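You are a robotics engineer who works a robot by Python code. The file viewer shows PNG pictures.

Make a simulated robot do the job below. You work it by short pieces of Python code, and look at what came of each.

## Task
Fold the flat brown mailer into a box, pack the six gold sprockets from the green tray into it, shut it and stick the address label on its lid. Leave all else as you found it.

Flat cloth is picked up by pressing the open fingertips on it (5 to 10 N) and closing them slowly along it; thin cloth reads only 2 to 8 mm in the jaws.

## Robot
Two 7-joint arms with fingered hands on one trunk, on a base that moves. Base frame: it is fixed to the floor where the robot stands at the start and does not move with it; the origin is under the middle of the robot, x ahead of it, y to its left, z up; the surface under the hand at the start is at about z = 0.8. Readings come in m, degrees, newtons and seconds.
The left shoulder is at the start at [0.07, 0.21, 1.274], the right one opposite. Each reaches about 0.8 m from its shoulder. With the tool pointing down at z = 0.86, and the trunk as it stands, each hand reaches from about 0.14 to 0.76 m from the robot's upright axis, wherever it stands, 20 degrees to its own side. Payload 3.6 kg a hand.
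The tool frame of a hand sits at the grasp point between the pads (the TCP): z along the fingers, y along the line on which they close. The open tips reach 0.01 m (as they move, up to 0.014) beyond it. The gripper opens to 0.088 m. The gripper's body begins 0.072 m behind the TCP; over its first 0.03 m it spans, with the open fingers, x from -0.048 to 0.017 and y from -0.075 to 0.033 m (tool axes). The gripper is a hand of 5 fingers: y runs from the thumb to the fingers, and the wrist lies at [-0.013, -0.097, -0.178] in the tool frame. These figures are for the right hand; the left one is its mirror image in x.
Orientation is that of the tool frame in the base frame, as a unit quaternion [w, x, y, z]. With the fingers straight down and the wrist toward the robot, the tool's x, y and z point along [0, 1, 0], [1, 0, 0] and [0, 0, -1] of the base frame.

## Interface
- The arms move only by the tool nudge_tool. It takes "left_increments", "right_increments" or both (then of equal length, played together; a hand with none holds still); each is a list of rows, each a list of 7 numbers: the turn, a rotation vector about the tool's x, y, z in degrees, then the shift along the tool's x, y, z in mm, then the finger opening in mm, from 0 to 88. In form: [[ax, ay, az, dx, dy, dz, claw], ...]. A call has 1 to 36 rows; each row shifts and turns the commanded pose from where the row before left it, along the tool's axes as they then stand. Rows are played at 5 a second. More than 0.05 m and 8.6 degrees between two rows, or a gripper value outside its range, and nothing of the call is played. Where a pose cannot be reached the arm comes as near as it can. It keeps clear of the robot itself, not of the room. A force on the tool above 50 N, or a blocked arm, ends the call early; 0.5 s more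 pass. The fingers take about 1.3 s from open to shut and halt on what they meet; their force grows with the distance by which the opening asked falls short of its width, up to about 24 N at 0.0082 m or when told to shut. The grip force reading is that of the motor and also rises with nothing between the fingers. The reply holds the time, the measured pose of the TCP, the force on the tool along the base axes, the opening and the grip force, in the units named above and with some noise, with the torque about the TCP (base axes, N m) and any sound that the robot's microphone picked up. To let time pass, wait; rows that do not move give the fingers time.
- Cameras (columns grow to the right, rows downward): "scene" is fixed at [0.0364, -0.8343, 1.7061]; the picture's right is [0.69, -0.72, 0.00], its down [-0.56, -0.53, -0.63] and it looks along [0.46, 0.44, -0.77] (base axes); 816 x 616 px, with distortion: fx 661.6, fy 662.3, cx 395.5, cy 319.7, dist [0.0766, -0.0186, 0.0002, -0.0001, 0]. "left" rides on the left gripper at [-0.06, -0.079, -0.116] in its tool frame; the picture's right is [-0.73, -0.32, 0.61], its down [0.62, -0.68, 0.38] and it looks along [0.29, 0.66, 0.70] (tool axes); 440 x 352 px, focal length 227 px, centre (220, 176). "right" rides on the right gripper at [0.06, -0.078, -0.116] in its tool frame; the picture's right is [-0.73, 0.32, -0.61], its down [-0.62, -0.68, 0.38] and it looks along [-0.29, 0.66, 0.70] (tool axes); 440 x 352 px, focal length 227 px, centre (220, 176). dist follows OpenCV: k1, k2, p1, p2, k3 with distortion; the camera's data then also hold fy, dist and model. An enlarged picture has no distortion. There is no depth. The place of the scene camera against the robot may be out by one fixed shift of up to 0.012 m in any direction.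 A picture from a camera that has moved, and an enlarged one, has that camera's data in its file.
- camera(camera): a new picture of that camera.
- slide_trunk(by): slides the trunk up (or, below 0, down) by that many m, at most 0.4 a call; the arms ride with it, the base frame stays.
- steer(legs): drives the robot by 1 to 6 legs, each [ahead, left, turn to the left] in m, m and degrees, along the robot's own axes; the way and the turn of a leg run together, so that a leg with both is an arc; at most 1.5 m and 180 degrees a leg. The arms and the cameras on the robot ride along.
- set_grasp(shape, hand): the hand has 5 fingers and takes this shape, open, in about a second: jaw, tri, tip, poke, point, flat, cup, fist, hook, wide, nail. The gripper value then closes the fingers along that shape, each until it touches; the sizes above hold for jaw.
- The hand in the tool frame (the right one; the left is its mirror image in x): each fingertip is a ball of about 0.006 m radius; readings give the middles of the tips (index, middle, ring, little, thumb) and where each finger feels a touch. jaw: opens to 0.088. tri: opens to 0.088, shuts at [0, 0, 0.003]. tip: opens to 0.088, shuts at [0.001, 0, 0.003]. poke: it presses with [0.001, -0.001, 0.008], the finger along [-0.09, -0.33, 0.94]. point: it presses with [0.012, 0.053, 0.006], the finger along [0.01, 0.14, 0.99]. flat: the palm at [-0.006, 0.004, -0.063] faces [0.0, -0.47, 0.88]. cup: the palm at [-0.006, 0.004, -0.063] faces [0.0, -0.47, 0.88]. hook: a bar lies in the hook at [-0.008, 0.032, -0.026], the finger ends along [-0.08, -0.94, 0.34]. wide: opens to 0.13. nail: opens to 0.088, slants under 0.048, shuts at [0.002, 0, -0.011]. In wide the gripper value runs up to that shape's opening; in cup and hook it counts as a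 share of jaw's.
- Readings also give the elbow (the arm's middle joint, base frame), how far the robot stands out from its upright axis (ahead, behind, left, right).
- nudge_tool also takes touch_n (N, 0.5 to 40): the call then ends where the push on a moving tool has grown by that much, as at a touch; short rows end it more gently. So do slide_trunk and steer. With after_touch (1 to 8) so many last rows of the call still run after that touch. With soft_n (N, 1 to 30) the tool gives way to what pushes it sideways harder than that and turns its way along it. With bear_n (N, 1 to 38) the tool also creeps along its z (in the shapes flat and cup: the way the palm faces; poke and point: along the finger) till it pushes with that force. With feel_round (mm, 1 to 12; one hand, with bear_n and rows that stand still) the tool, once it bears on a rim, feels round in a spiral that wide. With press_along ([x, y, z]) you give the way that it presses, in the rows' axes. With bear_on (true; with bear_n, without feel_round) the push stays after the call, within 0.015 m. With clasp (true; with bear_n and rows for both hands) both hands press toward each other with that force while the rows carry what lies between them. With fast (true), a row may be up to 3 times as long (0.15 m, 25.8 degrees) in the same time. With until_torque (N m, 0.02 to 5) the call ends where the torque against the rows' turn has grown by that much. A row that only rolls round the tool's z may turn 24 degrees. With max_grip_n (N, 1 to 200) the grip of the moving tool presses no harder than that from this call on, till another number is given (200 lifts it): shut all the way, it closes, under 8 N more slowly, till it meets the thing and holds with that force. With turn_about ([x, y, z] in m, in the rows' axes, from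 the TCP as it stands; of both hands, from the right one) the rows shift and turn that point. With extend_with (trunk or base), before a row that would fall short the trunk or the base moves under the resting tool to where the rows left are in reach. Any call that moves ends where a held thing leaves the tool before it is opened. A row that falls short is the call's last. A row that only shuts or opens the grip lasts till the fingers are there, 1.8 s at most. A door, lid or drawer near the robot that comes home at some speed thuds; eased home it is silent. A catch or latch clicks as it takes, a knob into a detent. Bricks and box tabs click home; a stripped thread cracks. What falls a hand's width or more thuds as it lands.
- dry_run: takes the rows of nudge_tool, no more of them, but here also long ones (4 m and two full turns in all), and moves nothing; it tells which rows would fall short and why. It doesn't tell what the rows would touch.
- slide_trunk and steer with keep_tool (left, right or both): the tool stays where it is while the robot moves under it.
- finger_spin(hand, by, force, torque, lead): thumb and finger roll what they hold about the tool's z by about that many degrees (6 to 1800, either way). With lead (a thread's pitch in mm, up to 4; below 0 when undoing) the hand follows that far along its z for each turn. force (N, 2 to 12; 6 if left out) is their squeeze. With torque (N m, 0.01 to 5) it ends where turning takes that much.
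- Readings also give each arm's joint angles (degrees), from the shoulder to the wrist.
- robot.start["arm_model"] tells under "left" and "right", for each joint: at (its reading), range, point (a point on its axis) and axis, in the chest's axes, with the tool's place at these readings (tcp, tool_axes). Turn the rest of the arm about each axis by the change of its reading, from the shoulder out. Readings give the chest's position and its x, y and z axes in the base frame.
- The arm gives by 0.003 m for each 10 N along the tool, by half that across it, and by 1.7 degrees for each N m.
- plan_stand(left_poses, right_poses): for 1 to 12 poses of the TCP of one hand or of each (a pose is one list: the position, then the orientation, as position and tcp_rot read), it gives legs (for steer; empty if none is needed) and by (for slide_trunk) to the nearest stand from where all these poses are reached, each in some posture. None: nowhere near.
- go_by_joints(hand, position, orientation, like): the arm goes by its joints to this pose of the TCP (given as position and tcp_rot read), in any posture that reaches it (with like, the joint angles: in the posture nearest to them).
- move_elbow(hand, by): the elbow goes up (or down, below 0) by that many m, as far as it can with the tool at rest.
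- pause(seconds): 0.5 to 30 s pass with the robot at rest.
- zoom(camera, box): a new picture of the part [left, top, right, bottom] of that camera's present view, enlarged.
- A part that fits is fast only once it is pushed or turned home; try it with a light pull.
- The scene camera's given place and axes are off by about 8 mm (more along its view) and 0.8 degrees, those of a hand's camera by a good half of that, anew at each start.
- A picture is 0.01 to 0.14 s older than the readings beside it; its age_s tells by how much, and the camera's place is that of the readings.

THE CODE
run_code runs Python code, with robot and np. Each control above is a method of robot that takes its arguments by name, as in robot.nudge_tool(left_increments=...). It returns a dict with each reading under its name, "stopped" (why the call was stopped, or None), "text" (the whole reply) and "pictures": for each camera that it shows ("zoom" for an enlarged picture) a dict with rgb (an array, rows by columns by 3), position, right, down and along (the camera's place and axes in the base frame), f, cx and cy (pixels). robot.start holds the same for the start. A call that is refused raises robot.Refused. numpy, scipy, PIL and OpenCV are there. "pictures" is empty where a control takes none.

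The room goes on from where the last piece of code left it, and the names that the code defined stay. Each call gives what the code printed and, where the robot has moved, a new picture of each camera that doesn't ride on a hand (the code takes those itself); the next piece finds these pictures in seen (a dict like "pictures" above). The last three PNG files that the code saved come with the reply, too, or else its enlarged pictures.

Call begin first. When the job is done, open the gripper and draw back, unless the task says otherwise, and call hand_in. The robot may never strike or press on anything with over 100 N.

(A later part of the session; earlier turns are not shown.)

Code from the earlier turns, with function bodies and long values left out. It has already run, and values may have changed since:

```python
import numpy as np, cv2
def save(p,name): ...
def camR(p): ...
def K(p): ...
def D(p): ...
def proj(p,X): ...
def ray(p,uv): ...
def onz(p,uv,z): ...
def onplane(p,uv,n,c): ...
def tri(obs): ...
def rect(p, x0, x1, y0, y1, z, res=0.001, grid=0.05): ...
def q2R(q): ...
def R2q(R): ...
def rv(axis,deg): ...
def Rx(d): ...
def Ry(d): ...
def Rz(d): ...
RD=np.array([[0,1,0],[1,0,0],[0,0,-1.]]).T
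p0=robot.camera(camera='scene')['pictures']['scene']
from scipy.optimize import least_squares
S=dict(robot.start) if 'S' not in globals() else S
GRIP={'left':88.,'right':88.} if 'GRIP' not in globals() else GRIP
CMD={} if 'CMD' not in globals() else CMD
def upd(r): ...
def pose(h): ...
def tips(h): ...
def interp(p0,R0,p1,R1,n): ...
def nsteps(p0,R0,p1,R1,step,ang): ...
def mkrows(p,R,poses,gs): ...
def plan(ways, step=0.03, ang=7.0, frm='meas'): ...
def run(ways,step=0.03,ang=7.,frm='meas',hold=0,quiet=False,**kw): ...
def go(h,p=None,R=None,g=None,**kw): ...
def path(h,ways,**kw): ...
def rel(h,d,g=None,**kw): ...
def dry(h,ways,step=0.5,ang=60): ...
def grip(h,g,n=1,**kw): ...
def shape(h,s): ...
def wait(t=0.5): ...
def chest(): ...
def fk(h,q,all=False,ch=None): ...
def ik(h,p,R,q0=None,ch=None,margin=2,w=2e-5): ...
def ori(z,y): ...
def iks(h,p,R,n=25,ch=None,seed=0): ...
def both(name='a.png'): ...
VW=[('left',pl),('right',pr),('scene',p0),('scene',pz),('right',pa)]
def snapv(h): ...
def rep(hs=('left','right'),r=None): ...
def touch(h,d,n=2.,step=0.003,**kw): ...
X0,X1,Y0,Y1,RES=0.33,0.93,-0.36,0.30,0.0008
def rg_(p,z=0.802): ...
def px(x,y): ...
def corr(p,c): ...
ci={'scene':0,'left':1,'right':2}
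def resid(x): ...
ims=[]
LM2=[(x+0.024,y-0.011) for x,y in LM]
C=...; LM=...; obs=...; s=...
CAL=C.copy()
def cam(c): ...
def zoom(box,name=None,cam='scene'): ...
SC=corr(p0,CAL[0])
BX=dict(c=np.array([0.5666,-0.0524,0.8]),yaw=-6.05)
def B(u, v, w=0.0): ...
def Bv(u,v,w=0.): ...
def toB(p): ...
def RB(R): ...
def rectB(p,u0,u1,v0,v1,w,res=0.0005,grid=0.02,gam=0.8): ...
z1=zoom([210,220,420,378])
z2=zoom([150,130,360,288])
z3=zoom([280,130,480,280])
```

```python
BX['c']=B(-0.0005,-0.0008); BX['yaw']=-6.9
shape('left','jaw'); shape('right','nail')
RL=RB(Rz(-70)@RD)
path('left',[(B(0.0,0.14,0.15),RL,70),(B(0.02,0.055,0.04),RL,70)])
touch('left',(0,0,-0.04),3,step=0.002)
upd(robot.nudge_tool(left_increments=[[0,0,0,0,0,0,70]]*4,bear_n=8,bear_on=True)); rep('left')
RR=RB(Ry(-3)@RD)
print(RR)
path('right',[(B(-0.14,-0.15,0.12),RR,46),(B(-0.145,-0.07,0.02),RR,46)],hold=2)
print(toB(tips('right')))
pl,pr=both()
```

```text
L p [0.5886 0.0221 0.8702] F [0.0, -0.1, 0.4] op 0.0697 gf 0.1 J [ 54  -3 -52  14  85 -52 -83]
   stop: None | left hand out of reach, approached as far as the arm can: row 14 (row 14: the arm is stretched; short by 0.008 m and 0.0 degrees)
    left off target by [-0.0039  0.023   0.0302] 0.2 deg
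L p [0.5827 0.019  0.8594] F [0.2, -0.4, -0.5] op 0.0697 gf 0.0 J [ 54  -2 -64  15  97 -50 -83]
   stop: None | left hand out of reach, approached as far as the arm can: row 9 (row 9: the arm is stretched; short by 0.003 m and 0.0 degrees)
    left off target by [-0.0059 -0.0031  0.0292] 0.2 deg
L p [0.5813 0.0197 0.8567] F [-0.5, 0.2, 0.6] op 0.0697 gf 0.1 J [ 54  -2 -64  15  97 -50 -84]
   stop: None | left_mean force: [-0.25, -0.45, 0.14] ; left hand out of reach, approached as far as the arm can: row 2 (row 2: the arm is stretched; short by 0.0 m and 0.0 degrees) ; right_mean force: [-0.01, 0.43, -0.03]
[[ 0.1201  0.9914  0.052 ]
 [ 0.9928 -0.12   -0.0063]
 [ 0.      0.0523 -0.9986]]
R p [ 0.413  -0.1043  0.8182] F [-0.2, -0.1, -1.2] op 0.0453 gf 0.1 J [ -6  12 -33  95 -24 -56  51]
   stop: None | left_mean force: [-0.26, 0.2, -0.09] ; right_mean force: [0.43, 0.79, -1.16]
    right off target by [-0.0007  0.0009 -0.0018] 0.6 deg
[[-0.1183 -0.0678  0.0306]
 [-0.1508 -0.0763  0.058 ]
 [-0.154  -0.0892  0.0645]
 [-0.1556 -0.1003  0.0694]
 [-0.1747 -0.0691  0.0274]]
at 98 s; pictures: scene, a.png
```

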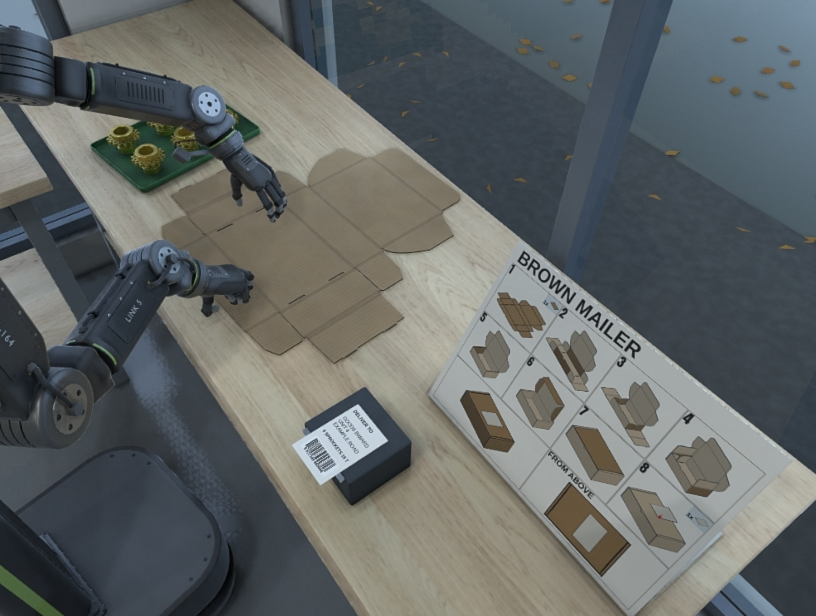

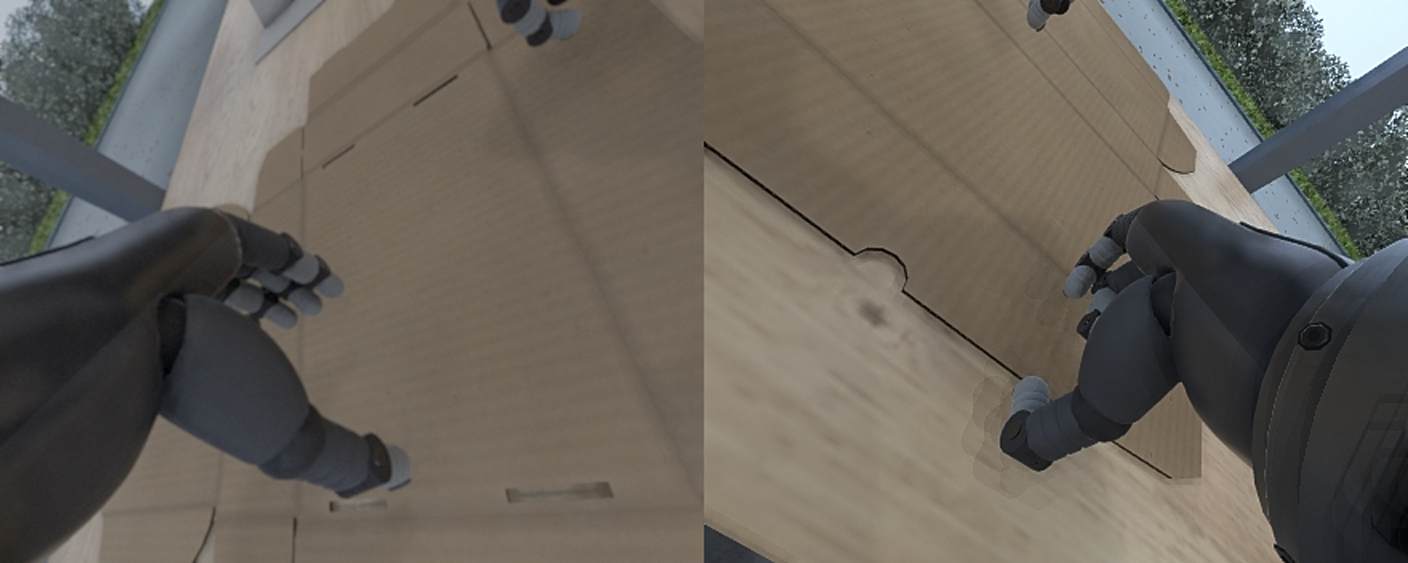

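```python
upd(robot.slide_trunk(by=-0.07,keep_tool='both')); rep()
RL=RB(Rz(-60)@RD)
go('left',B(0.01,0.06,0.03),RL)
touch('left',(0,0,-0.03),3,step=0.002)
upd(robot.nudge_tool(left_increments=[[0,0,0,0,0,0,70]]*4,bear_n=8,bear_on=True)); rep('left')
print(toB(tips('left')))
```

```text
L p [0.5822 0.0203 0.8541] F [-0.1, -1.6, -0.2] op 0.0697 gf 0.1 J [ 56  -6 -64   7 100 -50 -89]
R p [ 0.413  -0.1045  0.8184] F [-0.1, 0.5, 0.2] op 0.0453 gf 0.1 J [ -6  12 -33  96 -23 -57  50]
   stop: None | left hand out of reach, approached as far as the arm can: row 1
L p [0.581  0.0119 0.8396] F [-0.1, 0.8, -0.7] op 0.0697 gf 0.1 J [ 54  -6 -63  10  98 -45 -83]
   stop: None | left hand out of reach, approached as far as the arm can: row 2 (row 2: the arm is stretched; short by 0.013 m and 4.0 degrees)
    left off target by [-0.0022  0.0067  0.0096] 4.5 deg
L p [0.5779 0.0111 0.8332] F [0.0, 0.2, -0.1] op 0.0697 gf 0.1 J [ 53  -6 -63   8  99 -44 -85]
   stop: None | left hand out of reach, approached as far as the arm can: row 5 (row 5: the arm is stretched; short by 0.004 m and 0.0 degrees)
    left off target by [-0.0031 -0.0008  0.0236] 0.6 deg
L p [0.5777 0.0122 0.8317] F [0.0, 0.4, 0.3] op 0.0697 gf 0.0 J [ 53  -6 -62   8  99 -44 -85]
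   stop: None | left hand out of reach, approached as far as the arm can: row 1 (row 1: the arm is stretched; short by 0.0 m and 0.0 degrees)
[[ 0.0175  0.027   0.0278]
 [ 0.0301  0.0333  0.0286]
 [ 0.0424  0.0392  0.0316]
 [ 0.0534  0.0449  0.0429]
 [-0.0136  0.1031  0.0281]]
at 103 s; pictures: scene
```

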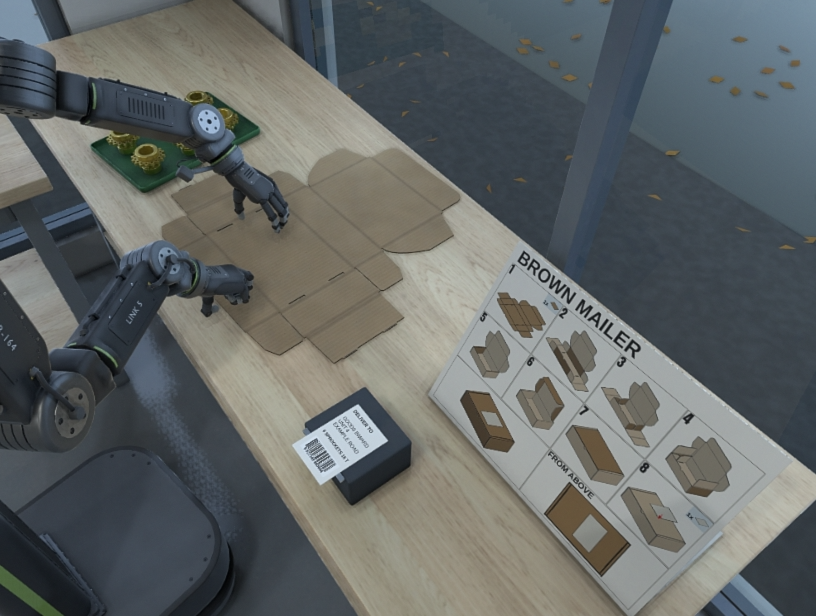

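```python
print(S['chest position'])
go('left',(0.48,0.15,0.97),Rz(-40)@RD)
path('right',[((0.40,-0.15,0.95),RD),((0.27,-0.33,0.97),Rz(20)@RD),((0.20,-0.36,0.88),Rz(20)@RD)],hold=2)
pl,pr=both()
```

```text
[0.0027, -0.0004, 1.35]
L p [0.4816 0.151  0.9712] F [-0.7, -0.4, 0.1] op 0.0697 gf 0.0 J [ 46  53 -72 108  47 -45  20]
    left off target by [0.0016 0.001  0.0012] 0.4 deg
R p [ 0.2004 -0.3602  0.877 ] F [-0.1, -0.2, 0.4] op 0.0453 gf 0.1 J [-67  45  16 118  56 -18 -22]
   stop: None | left_mean force: [-0.15, -0.13, -0.07] ; right_mean force: [-0.19, -0.32, -0.85]
    right off target by [ 0.0004 -0.0002 -0.003 ] 0.9 deg
at 110 s; pictures: scene, a.png
```

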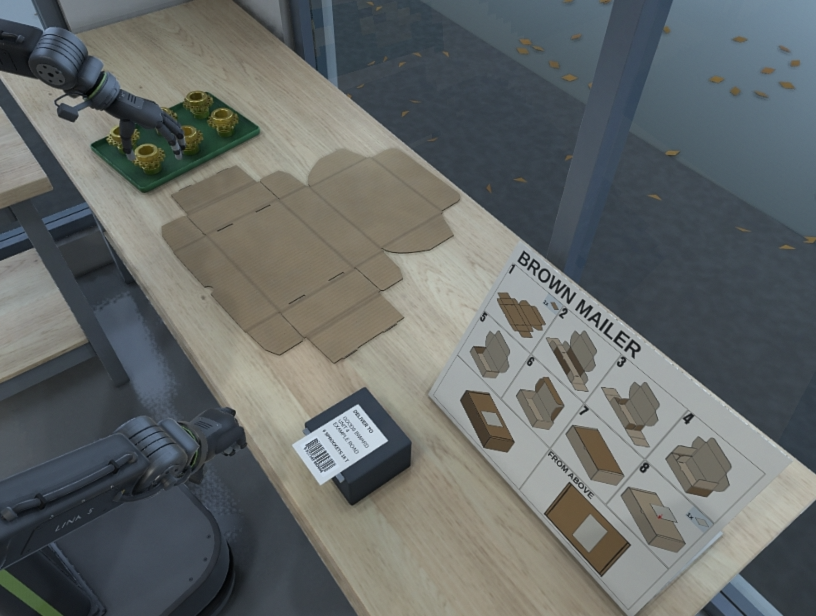

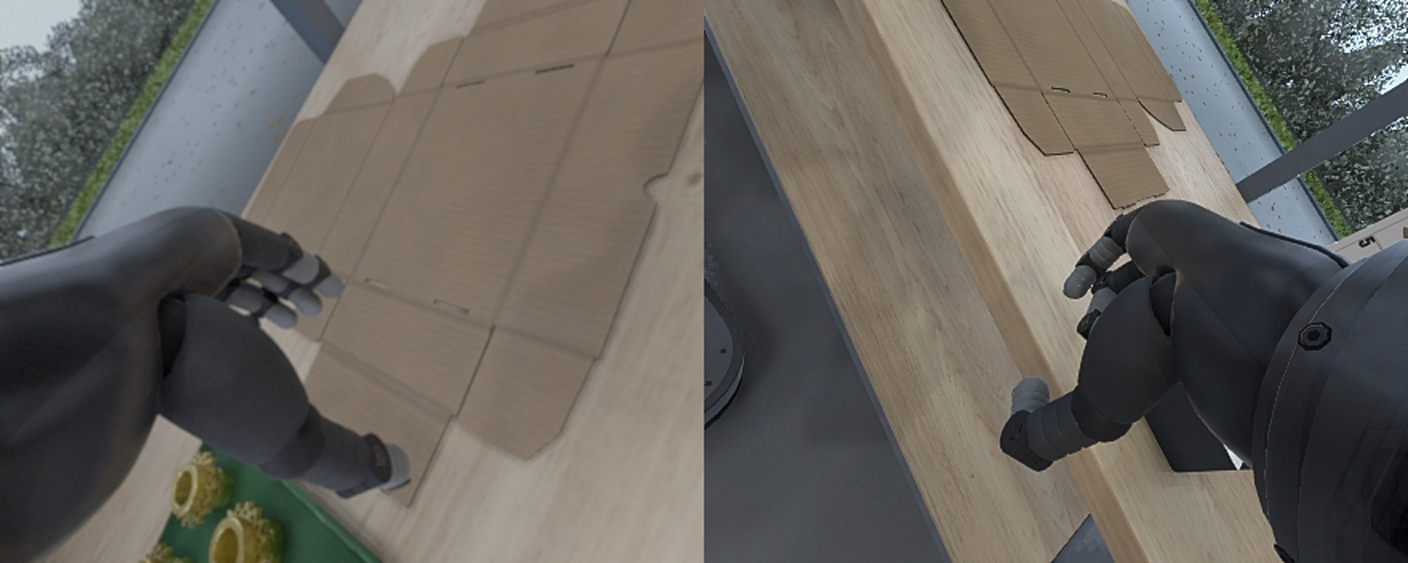

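```python
pr1=pr
for z in (0.1,0.15,0.2,0.25,0.3): print(z,onz(pr1,[(1,18),(75,181),(149,350)],z).tolist(),onz(pr1,[(24,225)],z))
print('table edge',onz(pr1,[((862-704)/1.6,0),((1150-704)/1.6,560/1.6)],0.8))
print('scene table edge',onz(SC,[(110,237),(215,397),(365,612)],0.8))
go('right',(0.12,-0.38,0.80),Rz(20)@RD,hold=2)
pl,pr=both()
```

```text
0.1 [[0.5402032834560696, 0.641005641447011, 0.09999999999999998], [0.40603660925425106, -0.07962741778239807, 0.09999999999999998], [0.28103549805366573, -0.710145365381708, 0.09999999999999998]] [[ 0.2141 -0.143   0.1   ]]
0.15 [[0.5158301262974216, 0.5868894354238502, 0.15000000000000002], [0.38908934890080493, -0.0938578118922011, 0.15000000000000002], [0.2710068362108662, -0.6894776654561989, 0.15000000000000002]] [[ 0.2078 -0.1538  0.15  ]]
0.2 [[0.4914569691387738, 0.5327732294006894, 0.19999999999999996], [0.37214208854735886, -0.10808820600200411, 0.19999999999999996], [0.2609781743680667, -0.66880996553069, 0.19999999999999996]] [[ 0.2015 -0.1645  0.2   ]]
0.25 [[0.46708381198012583, 0.47865702337752836, 0.2500000000000001], [0.35519482819391274, -0.12231860011180717, 0.25], [0.25094951252526715, -0.6481422656051812, 0.25]] [[ 0.1951 -0.1752  0.25  ]]
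0.3 [[0.4427106548214779, 0.42454081735436755, 0.30000000000000004], [0.3382475678404666, -0.13654899422161024, 0.30000000000000004], [0.2409208506824676, -0.6274745656796722, 0.30000000000000004]] [[ 0.1888 -0.1859  0.3   ]]
table edge [[ 0.3176 -0.0771  0.8   ]
 [ 0.2344 -0.5362  0.8   ]]
scene table edge [[ 0.3667  0.2194  0.8   ]
 [ 0.2766 -0.2311  0.8   ]
 [ 0.2084 -0.6432  0.8   ]]
R p [ 0.1196 -0.3808  0.7999] F [0.4, 0.0, 0.2] op 0.0453 gf 0.1 J [-62  32  14  99 101 -20 -83]
   stop: None | left_mean force: [0.15, -0.03, 0.12] ; right_mean force: [-0.13, -0.15, -0.58]
at 111 s; pictures: scene, a.png
```

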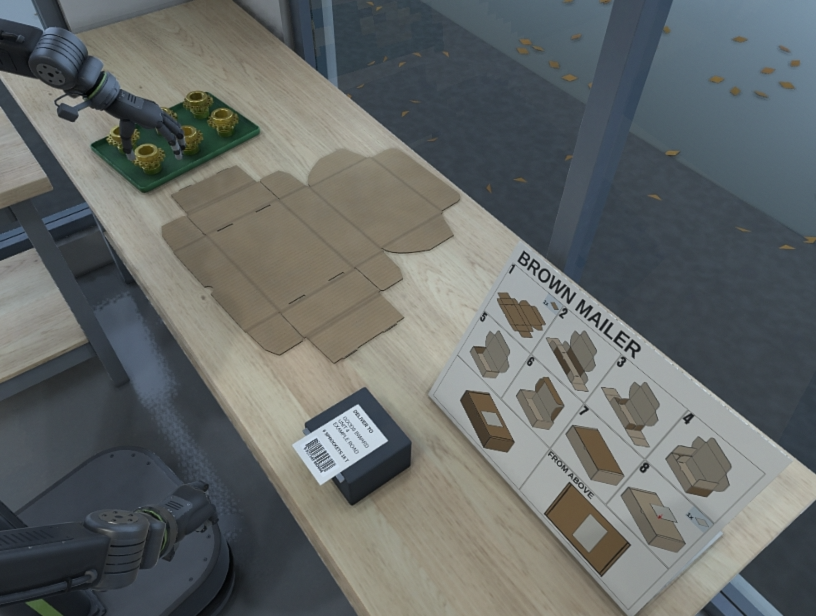

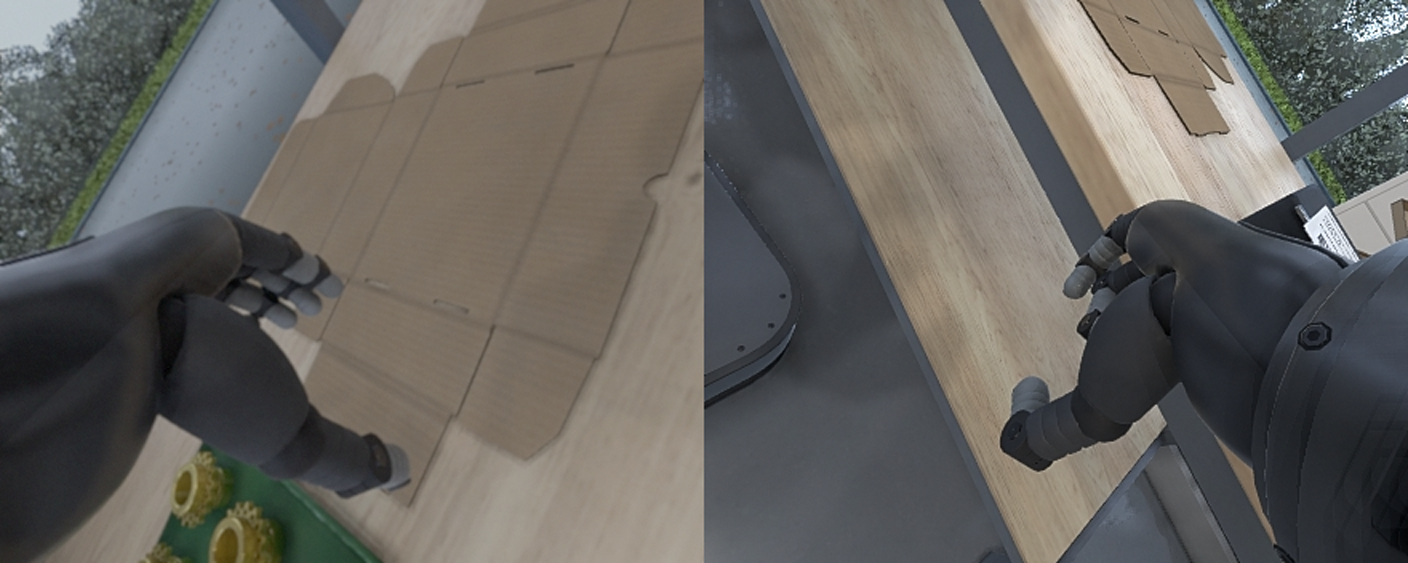

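```python
def planeof(p,uvs):
    d=ray(p,uvs); n=np.cross(d[0],d[-1]); n/=np.linalg.norm(n); return n,n@p['position']
for z in (0.15,0.2,0.25,0.3,0.35):
    a=onz(pr1,[(1,18),(149,350)],z); b=onz(pr,[((752-704)/1.6,0),((1008-704)/1.6,560/1.6)],z)
    f=lambda a:np.interp(0,a[::-1,1],a[::-1,0])
    print(z,f(a),f(b),onz(pr,[((705-704)/1.6,155/1.6),((795-704)/1.6,285/1.6)],z).tolist())
```

```text
0.15 0.40325733873619535 0.4037889042531779 [[0.23838074793269387, 0.18153538955600518, 0.15000000000000002], [0.2324489768496662, -0.11017612745392316, 0.15000000000000002]]
0.2 0.3892643516684697 0.383558078131081 [[0.22436189263944042, 0.14691719921506358, 0.19999999999999996], [0.2188116419128739, -0.12603198182544637, 0.19999999999999996]]
0.25 0.3752713646007439 0.36332725200898386 [[0.21034303734618698, 0.11229900887412203, 0.25], [0.20517430697608158, -0.14188783619696957, 0.25]]
0.3 0.3612783775330181 0.3430964258868868 [[0.1963241820529335, 0.07768081853318037, 0.30000000000000004], [0.19153697203928924, -0.1577436905684928, 0.30000000000000004]]
0.35 0.34728539046529233 0.32286559976478985 [[0.18230532675968006, 0.04306262819223888, 0.35], [0.17789963710249693, -0.173599544940016, 0.35]]
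at 111 s; pictures: none, as the robot has not moved
```

```python
path('right',[((0.17,-0.38,0.97),Rz(20)@RD),((0.36,-0.28,1.0),Rz(20)@RD)])
upd(robot.steer(legs=[[0.11,0.005,-7]])); rep(); print(S['robot x, y, heading'],S['chest position'])
upd(robot.slide_trunk(by=-0.03)); rep(); print(S['robot x, y, heading'],S['chest position'])
```

```text
R p [ 0.3596 -0.2805  1.0012] F [-0.2, -1.0, -0.3] op 0.0453 gf 0.1 J [-25  38  10 134  41 -69   0]
L p [0.6039 0.0882 0.9725] F [0.0, 0.0, -0.4] op 0.0697 gf 0.1 J [ 46  53 -72 108  47 -45  20]
R p [ 0.4338 -0.3221  1.0008] F [-0.5, 0.8, 0.3] op 0.0453 gf 0.2 J [-24  38  10 134  41 -69   0]
[0.1105, -0.0038, -7.3] [0.1114, -0.0017, 1.3506]
L p [0.6054 0.0887 0.9411] F [-1.3, 0.3, 0.5] op 0.0697 gf 0.1 J [ 46  53 -72 109  47 -45  20]
R p [ 0.4347 -0.3235  0.9704] F [0.3, 0.7, 0.6] op 0.0453 gf 0.1 J [-25  38  10 134  41 -69   0]
[0.1105, -0.0038, -7.3] [0.1135, -0.0035, 1.3217]
at 118 s; pictures: scene
```

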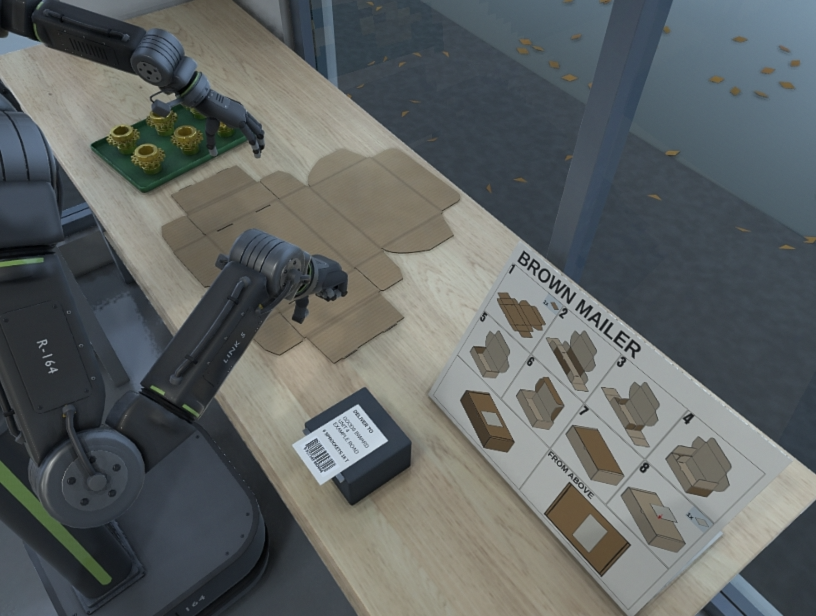

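```python
RL=RB(Rz(-60)@RD)
path('left',[(B(0.03,0.075,0.03),RL,70)])
touch('left',(0,0,-0.03),3,step=0.002)
upd(robot.nudge_tool(left_increments=[[0,0,0,0,0,0,70]]*4,bear_n=8,bear_on=True)); rep('left')
print(toB(tips('left')))
RR=RB(Ry(-3)@RD)
dry('right',[(B(-0.14,-0.15,0.10),RR,46),(B(-0.145,-0.07,0.02),RR,46),(B(-0.07,-0.07,0.06),RR,46)])
RR=RB(Ry(-3)@Rz(20)@RD)
dry('right',[(B(-0.14,-0.15,0.10),RR,46),(B(-0.145,-0.07,0.02),RR,46),(B(-0.07,-0.07,0.06),RR,46)])
pl,pr=both()
save(rectB(pr,-0.2,0.2,-0.3,0.2,0.002,res=0.0006),'b.png')
```

```text
L p [0.6037 0.0164 0.8284] F [-0.4, 0.1, 0.6] op 0.0697 gf 0.0 J [ 46  34 -83  81  66 -31 -15]
    left off target by [-0.0011 -0.0013 -0.0016] 0.4 deg
L p [0.6056 0.0171 0.8132] F [-0.2, 0.1, 0.6] op 0.0699 gf 0.0 J [ 45  33 -83  77  68 -29 -18]
   stop: stopped in row 11 (left hand): the force on the tool changed by as much as was asked; the commanded pose now lies on the row's line, as far along as the tool got | left_touch: [-, [0.0082, 0.0416, 0.0099], -, -, -] ; stopped in row 11 (left hand): the force on the tool changed by as much as was asked; the commanded pose now lies on the row's line, as far along as the tool got
    left off target by [0.0019 0.0007 0.0148] 0.2 deg
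L p [0.6047 0.0159 0.8124] F [-2.9, 0.8, 9.1] op 0.0695 gf 0.0 J [ 44  32 -83  76  68 -28 -20]
   stop: None | left_mean force: [-0.92, 0.73, 5.61] ; left_touch: [-, [0.0079, 0.0413, 0.0094], -, -, [-0.0014, -0.0425, 0.0086]] ; right_mean force: [0.12, -0.58, -0.03]
[[0.0468 0.035  0.0087]
 [0.0579 0.0431 0.0098]
 [0.0706 0.0491 0.0124]
 [0.0812 0.0557 0.0237]
 [0.0085 0.1092 0.0099]]
every row is in reach
right fingertips at the last pose, as now bent (base frame): [[0.517, -0.116, 0.872], [0.483, -0.121, 0.899], [0.478, -0.134, 0.905], [0.476, -0.143, 0.911], [0.46, -0.11, 0.869]]
every row is in reach
right fingertips at the last pose, as now bent (base frame): [[0.516, -0.106, 0.871], [0.486, -0.122, 0.899], [0.486, -0.135, 0.905], [0.487, -0.145, 0.911], [0.46, -0.12, 0.869]]
at 123 s; pictures: scene, a.png, b.png
```

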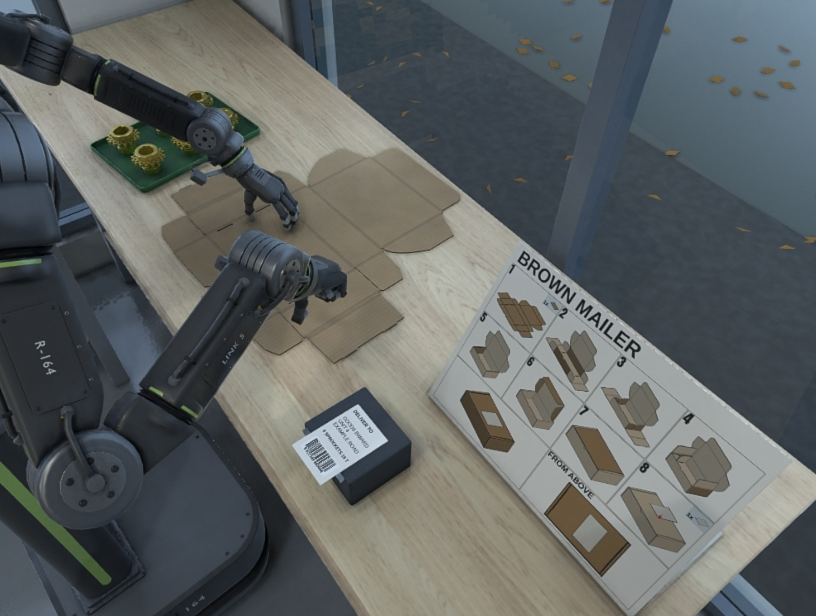

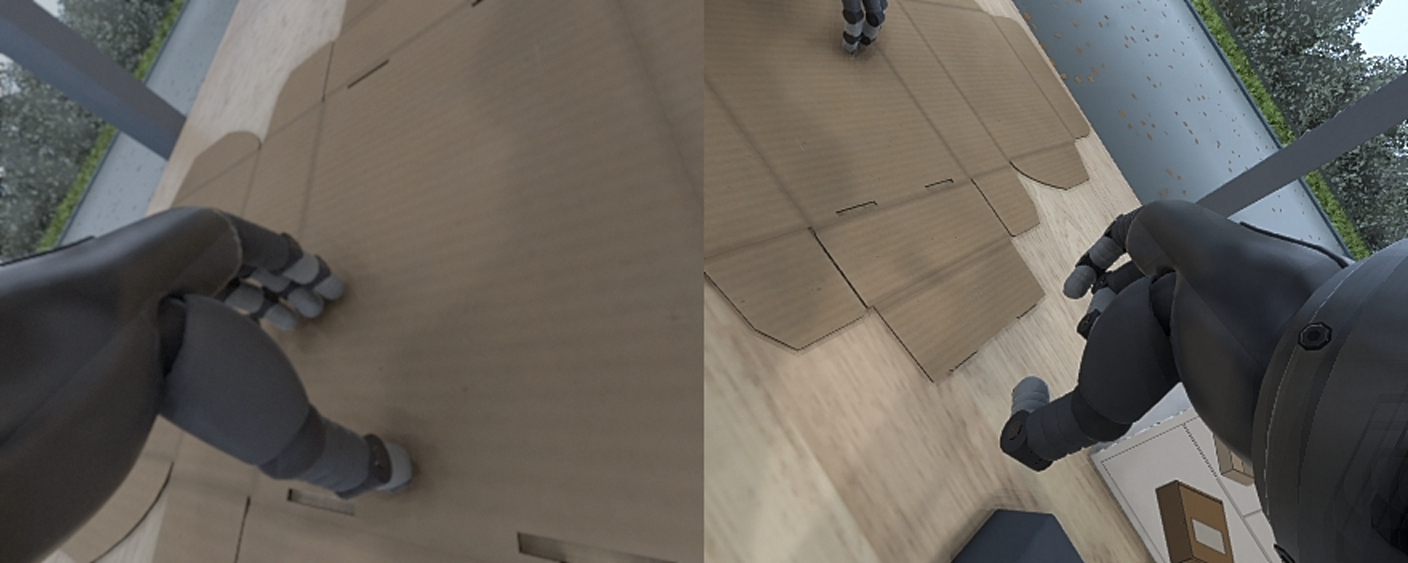

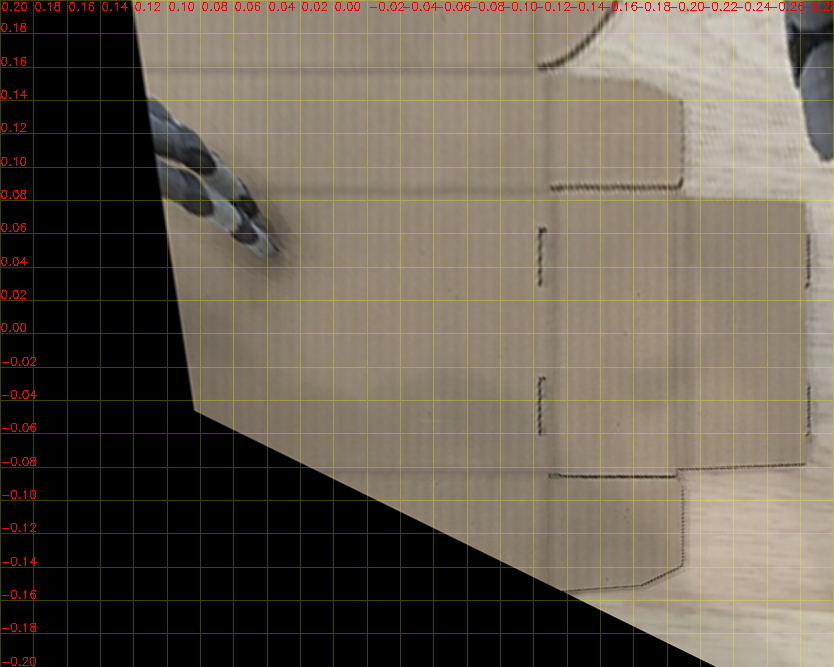

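```python
RR=RB(Ry(-5)@Rz(10)@RD)
path('right',[(B(-0.14,-0.15,0.10),RR,46),(B(-0.145,-0.065,0.015),RR,46)],hold=2)
touch('right',(0,0,-0.02),2,step=0.0015)
upd(robot.nudge_tool(right_increments=[[0,0,0,0,0,0,46]]*4,bear_n=3)); rep('right')
print(toB(tips('right')))
def zw(P,half,name=None,c='scene',p=None):
    p=SC if c=='scene' else (p or cam(c)); uv=proj(p,P)[0]; H,W=p['rgb'].shape[:2]; hw=half; hh=half*H/W
    u=np.clip(uv[0],hw,W-hw); v=np.clip(uv[1],hh,H-hh)
    return zoom([u-hw,v-hh,u+hw,v+hh],name,c)
def up(p,name,f=2):
    im=np.asarray(p['rgb'])
    if p.get('name')=='left': im=np.clip(255*(im/255.)**0.7*1.15,0,255).astype(np.uint8)
    save(cv2.resize(im,None,fx=f,fy=f,interpolation=cv2.INTER_CUBIC),name)
up(zw(tips('right')[4],70,c='right'),'a.png')
zw(tips('right')[4],60,'b.png')
```

```text
R p [ 0.4152 -0.1003  0.8132] F [0.5, -0.1, 0.8] op 0.0453 gf 0.1 J [-23  11 -33 112 -26 -50  34]
   stop: None | left_mean force: [-2.45, 0.68, 8.04] ; left_touch: [-, [0.0079, 0.0418, 0.0094], -, -, [-0.0009, -0.0442, 0.0096]] ; right_mean force: [0.05, 0.16, -0.22]
    right off target by [ 0.0009 -0.     -0.0018] 0.5 deg
R p [ 0.4145 -0.0988  0.797 ] F [1.0, 0.0, 1.0] op 0.0455 gf 0.1 J [-21  13 -36 108 -28 -48  38]
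   stop: stopped in row 14 (right hand): the force on the tool changed by as much as was asked; the commanded pose now lies on the row's line, as far along as the tool got | left_touch: [-, [0.0083, 0.0415, 0.0095], -, -, [-0.0025, -0.045, 0.0093]] ; right_touch: [-, -, -, -, [-0.0032, -0.0263, -0.0039]] ; stopped in row 14 (right hand): the force on the tool changed by as much as was asked; the commanded pose now lies on the row's line, as far along as the tool got
    right off target by [-0.0007  0.0015  0.0038] 0.0 deg
R p [ 0.4144 -0.0987  0.797 ] F [0.5, 0.2, 3.2] op 0.0459 gf 0.0 J [-22  13 -35 108 -28 -48  39]
   stop: None | left_mean force: [-2.18, 0.69, 8.09] ; left_touch: [-, [0.008, 0.0419, 0.0103], -, -, -] ; right_mean force: [0.44, 0.13, 2.6] ; right_touch: [-, -, -, -, [-0.0031, -0.0259, -0.0048]]
[[-0.1188 -0.0573  0.0104]
 [-0.1503 -0.0713  0.0366]
 [-0.1515 -0.0845  0.0431]
 [-0.1513 -0.0957  0.048 ]
 [-0.1756 -0.0684  0.0058]]
at 131 s; pictures: scene, a.png, b.png
```

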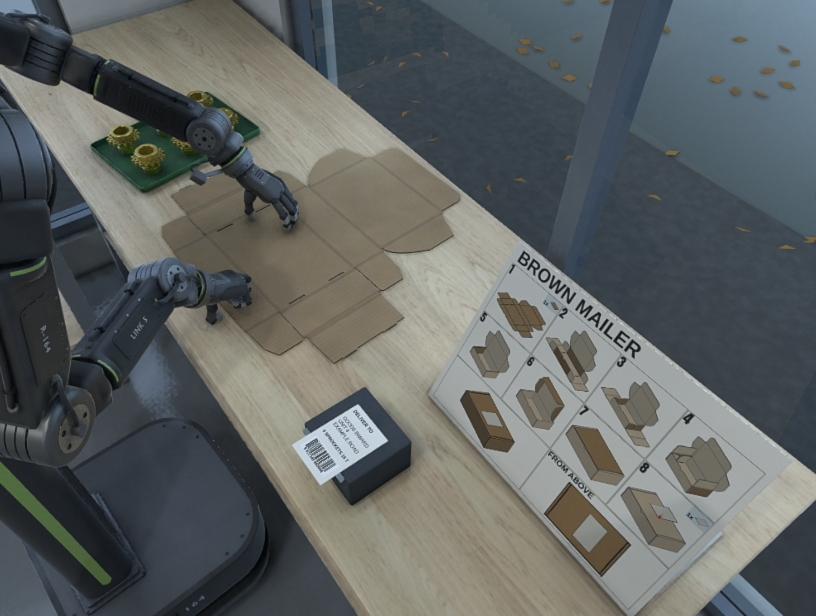

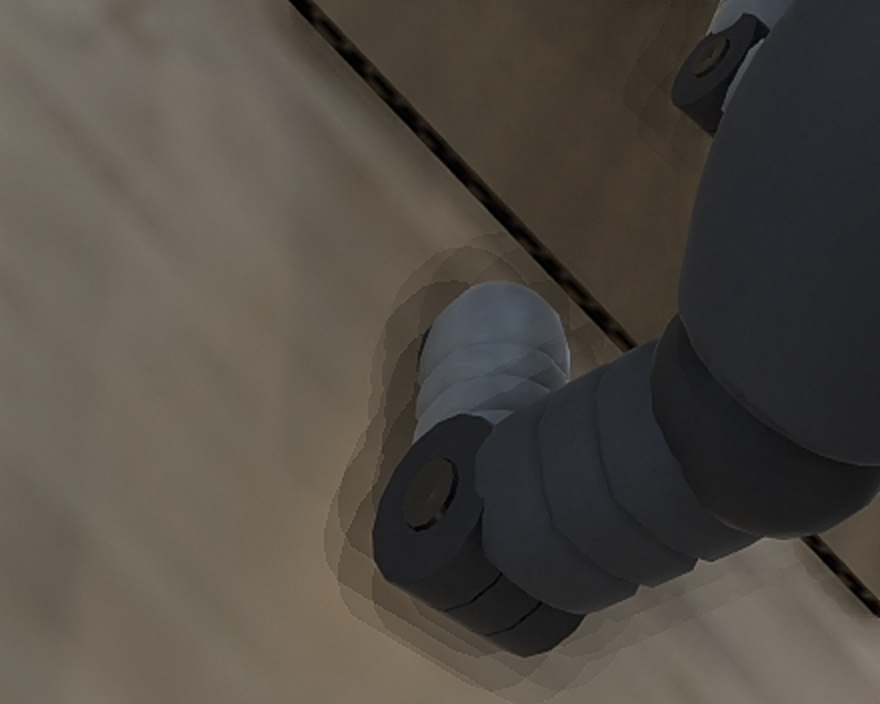

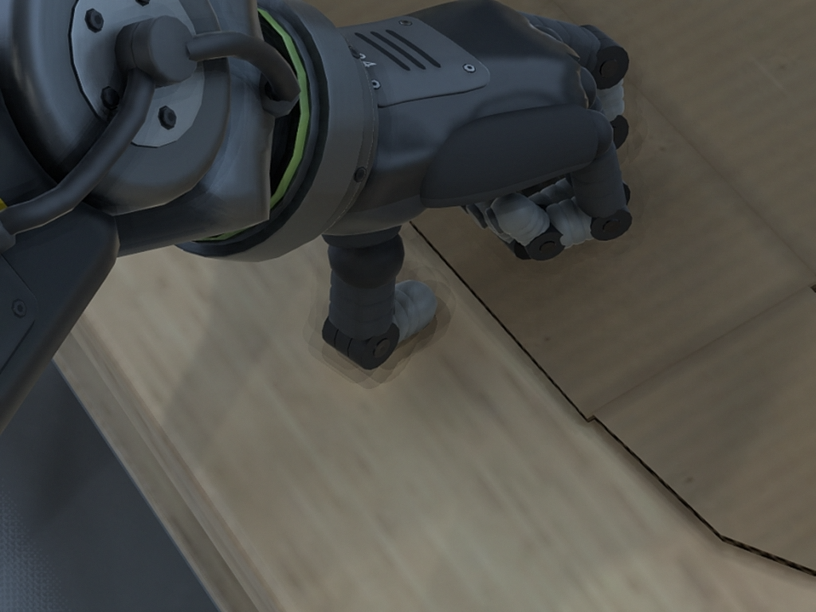

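```python
def slide(h,d,n,bear=3,**kw):
    p,R=pose(h); dd=R.T@np.array(d)*1000/n
    r=upd(robot.nudge_tool(**{h+'_increments':[[0,0,0,*map(float,dd),GRIP[h]]]*n},bear_n=bear,**kw)); CMD[h]=pose(h); rep(h); return r
for i in range(3):
    slide('right',Bv(0.007,0),4); print(toB(tips('right'))[[0,4]])
up(zw(tips('right')[4],70,c='right'),'a.png')
zw(tips('right')[4],60,'b.png')
```

```text
R p [ 0.4207 -0.1002  0.7995] F [-0.4, 0.1, 3.1] op 0.0455 gf 0.0 J [-20  13 -35 108 -27 -48  38]
   stop: None | left_touch: [-, [0.0083, 0.0417, 0.0103], -, -, -] ; right_touch: [-, -, -, -, [-0.0016, -0.0265, -0.0038]]
[[-0.1123 -0.058   0.0129]
 [-0.1689 -0.0684  0.0084]]
R p [ 0.4286 -0.1011  0.7986] F [-3.4, -0.4, 1.9] op 0.0468 gf 0.1 J [-19  13 -35 107 -26 -48  38]
   stop: None | left_touch: [-, [0.0079, 0.0421, 0.0104], -, -, -] ; right_touch: [-, -, -, -, [-0.0024, -0.0257, -0.0049]]
[[-0.1044 -0.058   0.012 ]
 [-0.1615 -0.0694  0.0059]]
R p [ 0.4344 -0.1027  0.7996] F [-5.5, -2.2, 3.3] op 0.0452 gf 0.1 J [-18  13 -35 106 -25 -48  37]
   stop: None | left_touch: [-, [0.0081, 0.0445, 0.0097], -, -, [-0.0006, -0.0452, 0.0088]] ; right_touch: [-, -, -, -, [-0.0021, -0.0261, -0.0043]]
[[-0.0985 -0.0588  0.0131]
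 [-0.1555 -0.0703  0.0069]]
at 135 s; pictures: scene, a.png, b.png
```

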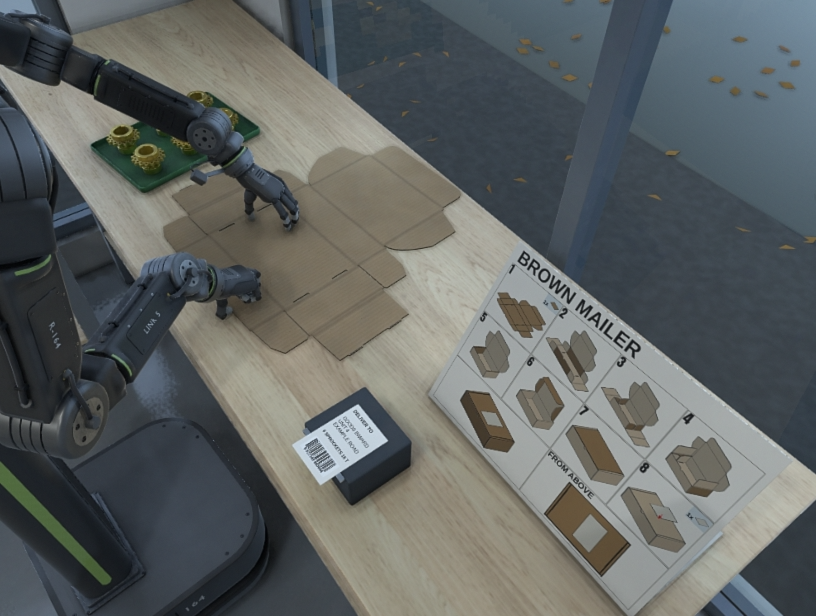

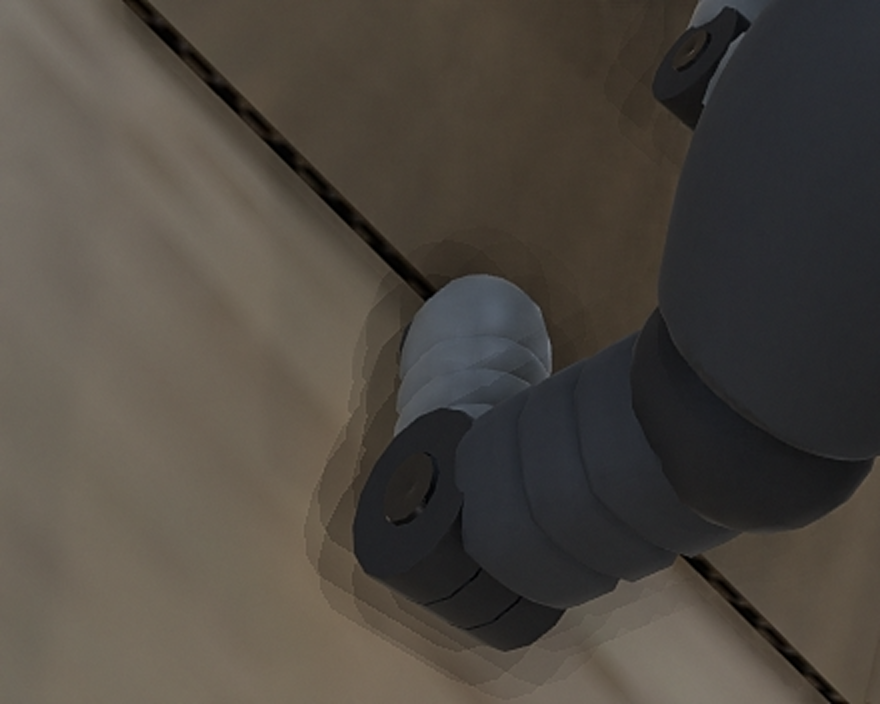

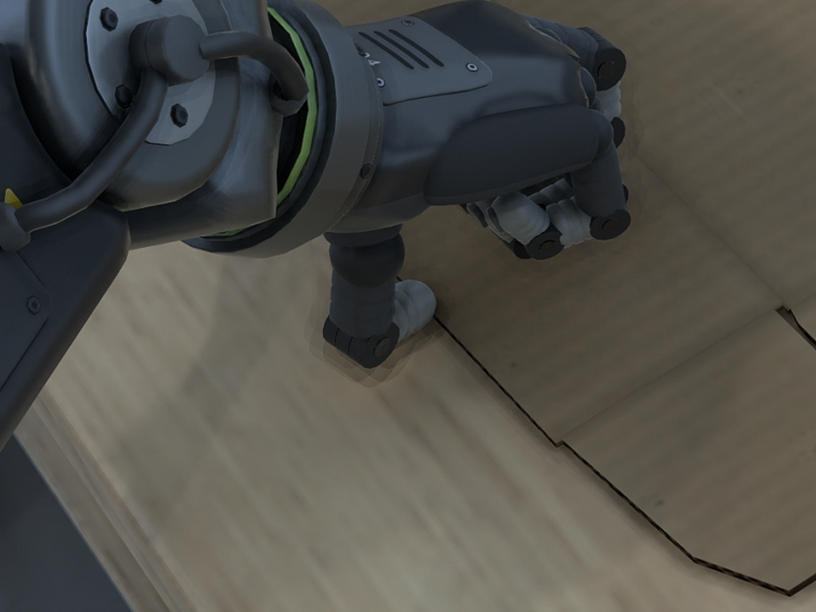

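```python
p,R=pose('right')
rows=[]
for du,dw in [(0.5,1.5),(0.5,2),(0.5,2.5),(0.7,3),(1,3),(1.3,3)]:
    rows.append([0,0,0,*map(float,R.T@Bv(du,0,dw)),46])
upd(robot.nudge_tool(right_increments=rows)); rep('right'); print(toB(tips('right'))[[0,4]])
up(zw(tips('right')[4],70,c='right'),'a.png')
zw(tips('right')[4],60,'b.png')
```

```text
R p [ 0.4412 -0.1022  0.8125] F [-0.2, -1.0, -1.0] op 0.0455 gf 0.1 J [-18  13 -35 109 -24 -51  36]
   stop: None | left_touch: [[-0.008, 0.0407, 0.0102], [0.0075, 0.0403, 0.009], -, -, [-0.003, -0.0405, 0.0097]]
[[-0.0918 -0.0575  0.026 ]
 [-0.1478 -0.0695  0.0212]]
at 137 s; pictures: scene, a.png, b.png
```

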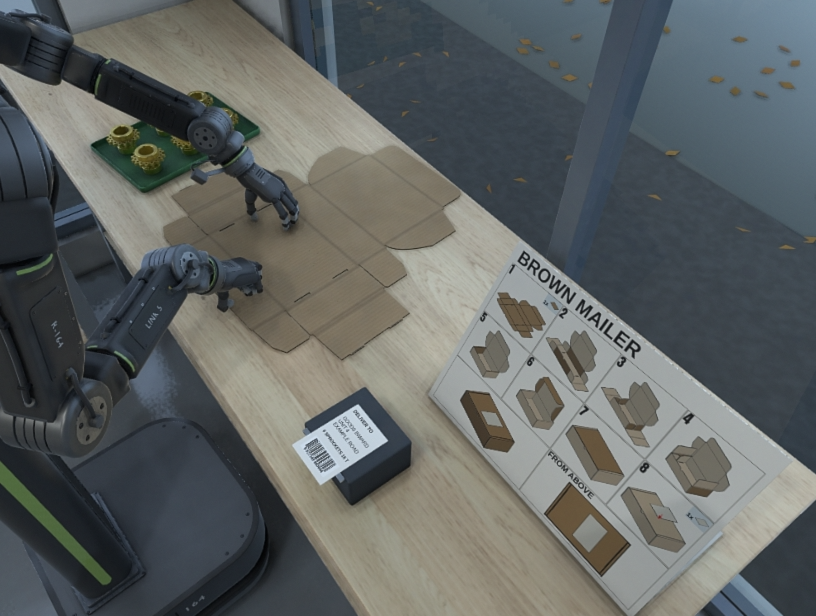

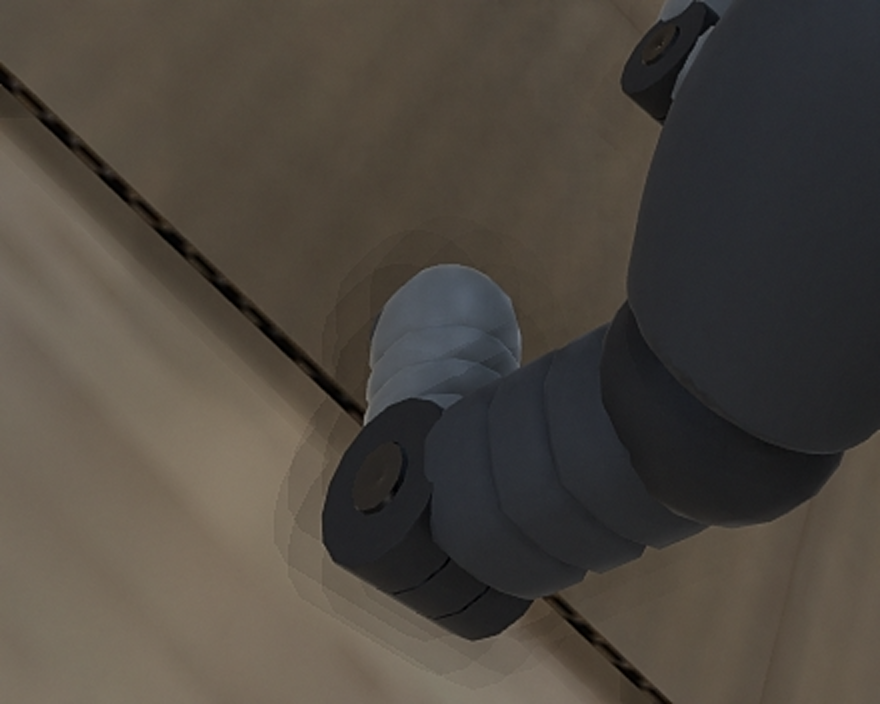

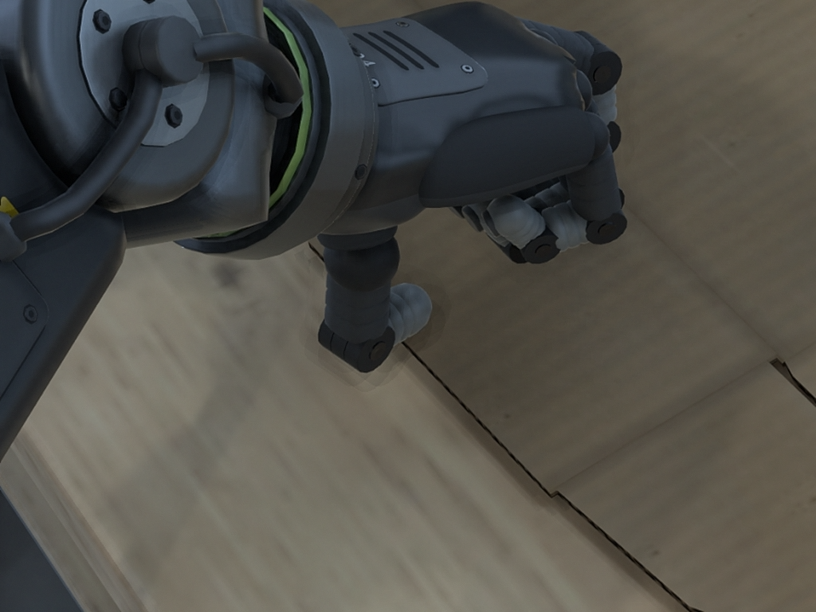

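```python
rel('right',Bv(-0.03,-0.02,0.005),hold=2)
pr=cam('right'); up(pr,'a.png')
z1=zw(B(-0.12,-0.13),80,'b.png')
save(np.hstack([rectB(z1,-0.2,0.1,-0.3,-0.0,0.002,res=0.0005),rectB(pr,-0.2,0.1,-0.15,0.15,0.002,res=0.0005)]),'c.png')
```

```text
R p [ 0.4085 -0.1191  0.8184] F [0.3, -0.5, 0.0] op 0.0457 gf 0.0 J [-24  17 -34 114 -25 -50  37]
   stop: None | left_mean force: [0.8, -0.72, 7.38] ; left_touch: [-, [0.0077, 0.0402, 0.0085], -, -, [-0.0032, -0.0425, 0.0094]] ; right_mean force: [-0.34, -0.14, -0.21]
at 139 s; pictures: scene, a.png, b.png, c.png
```

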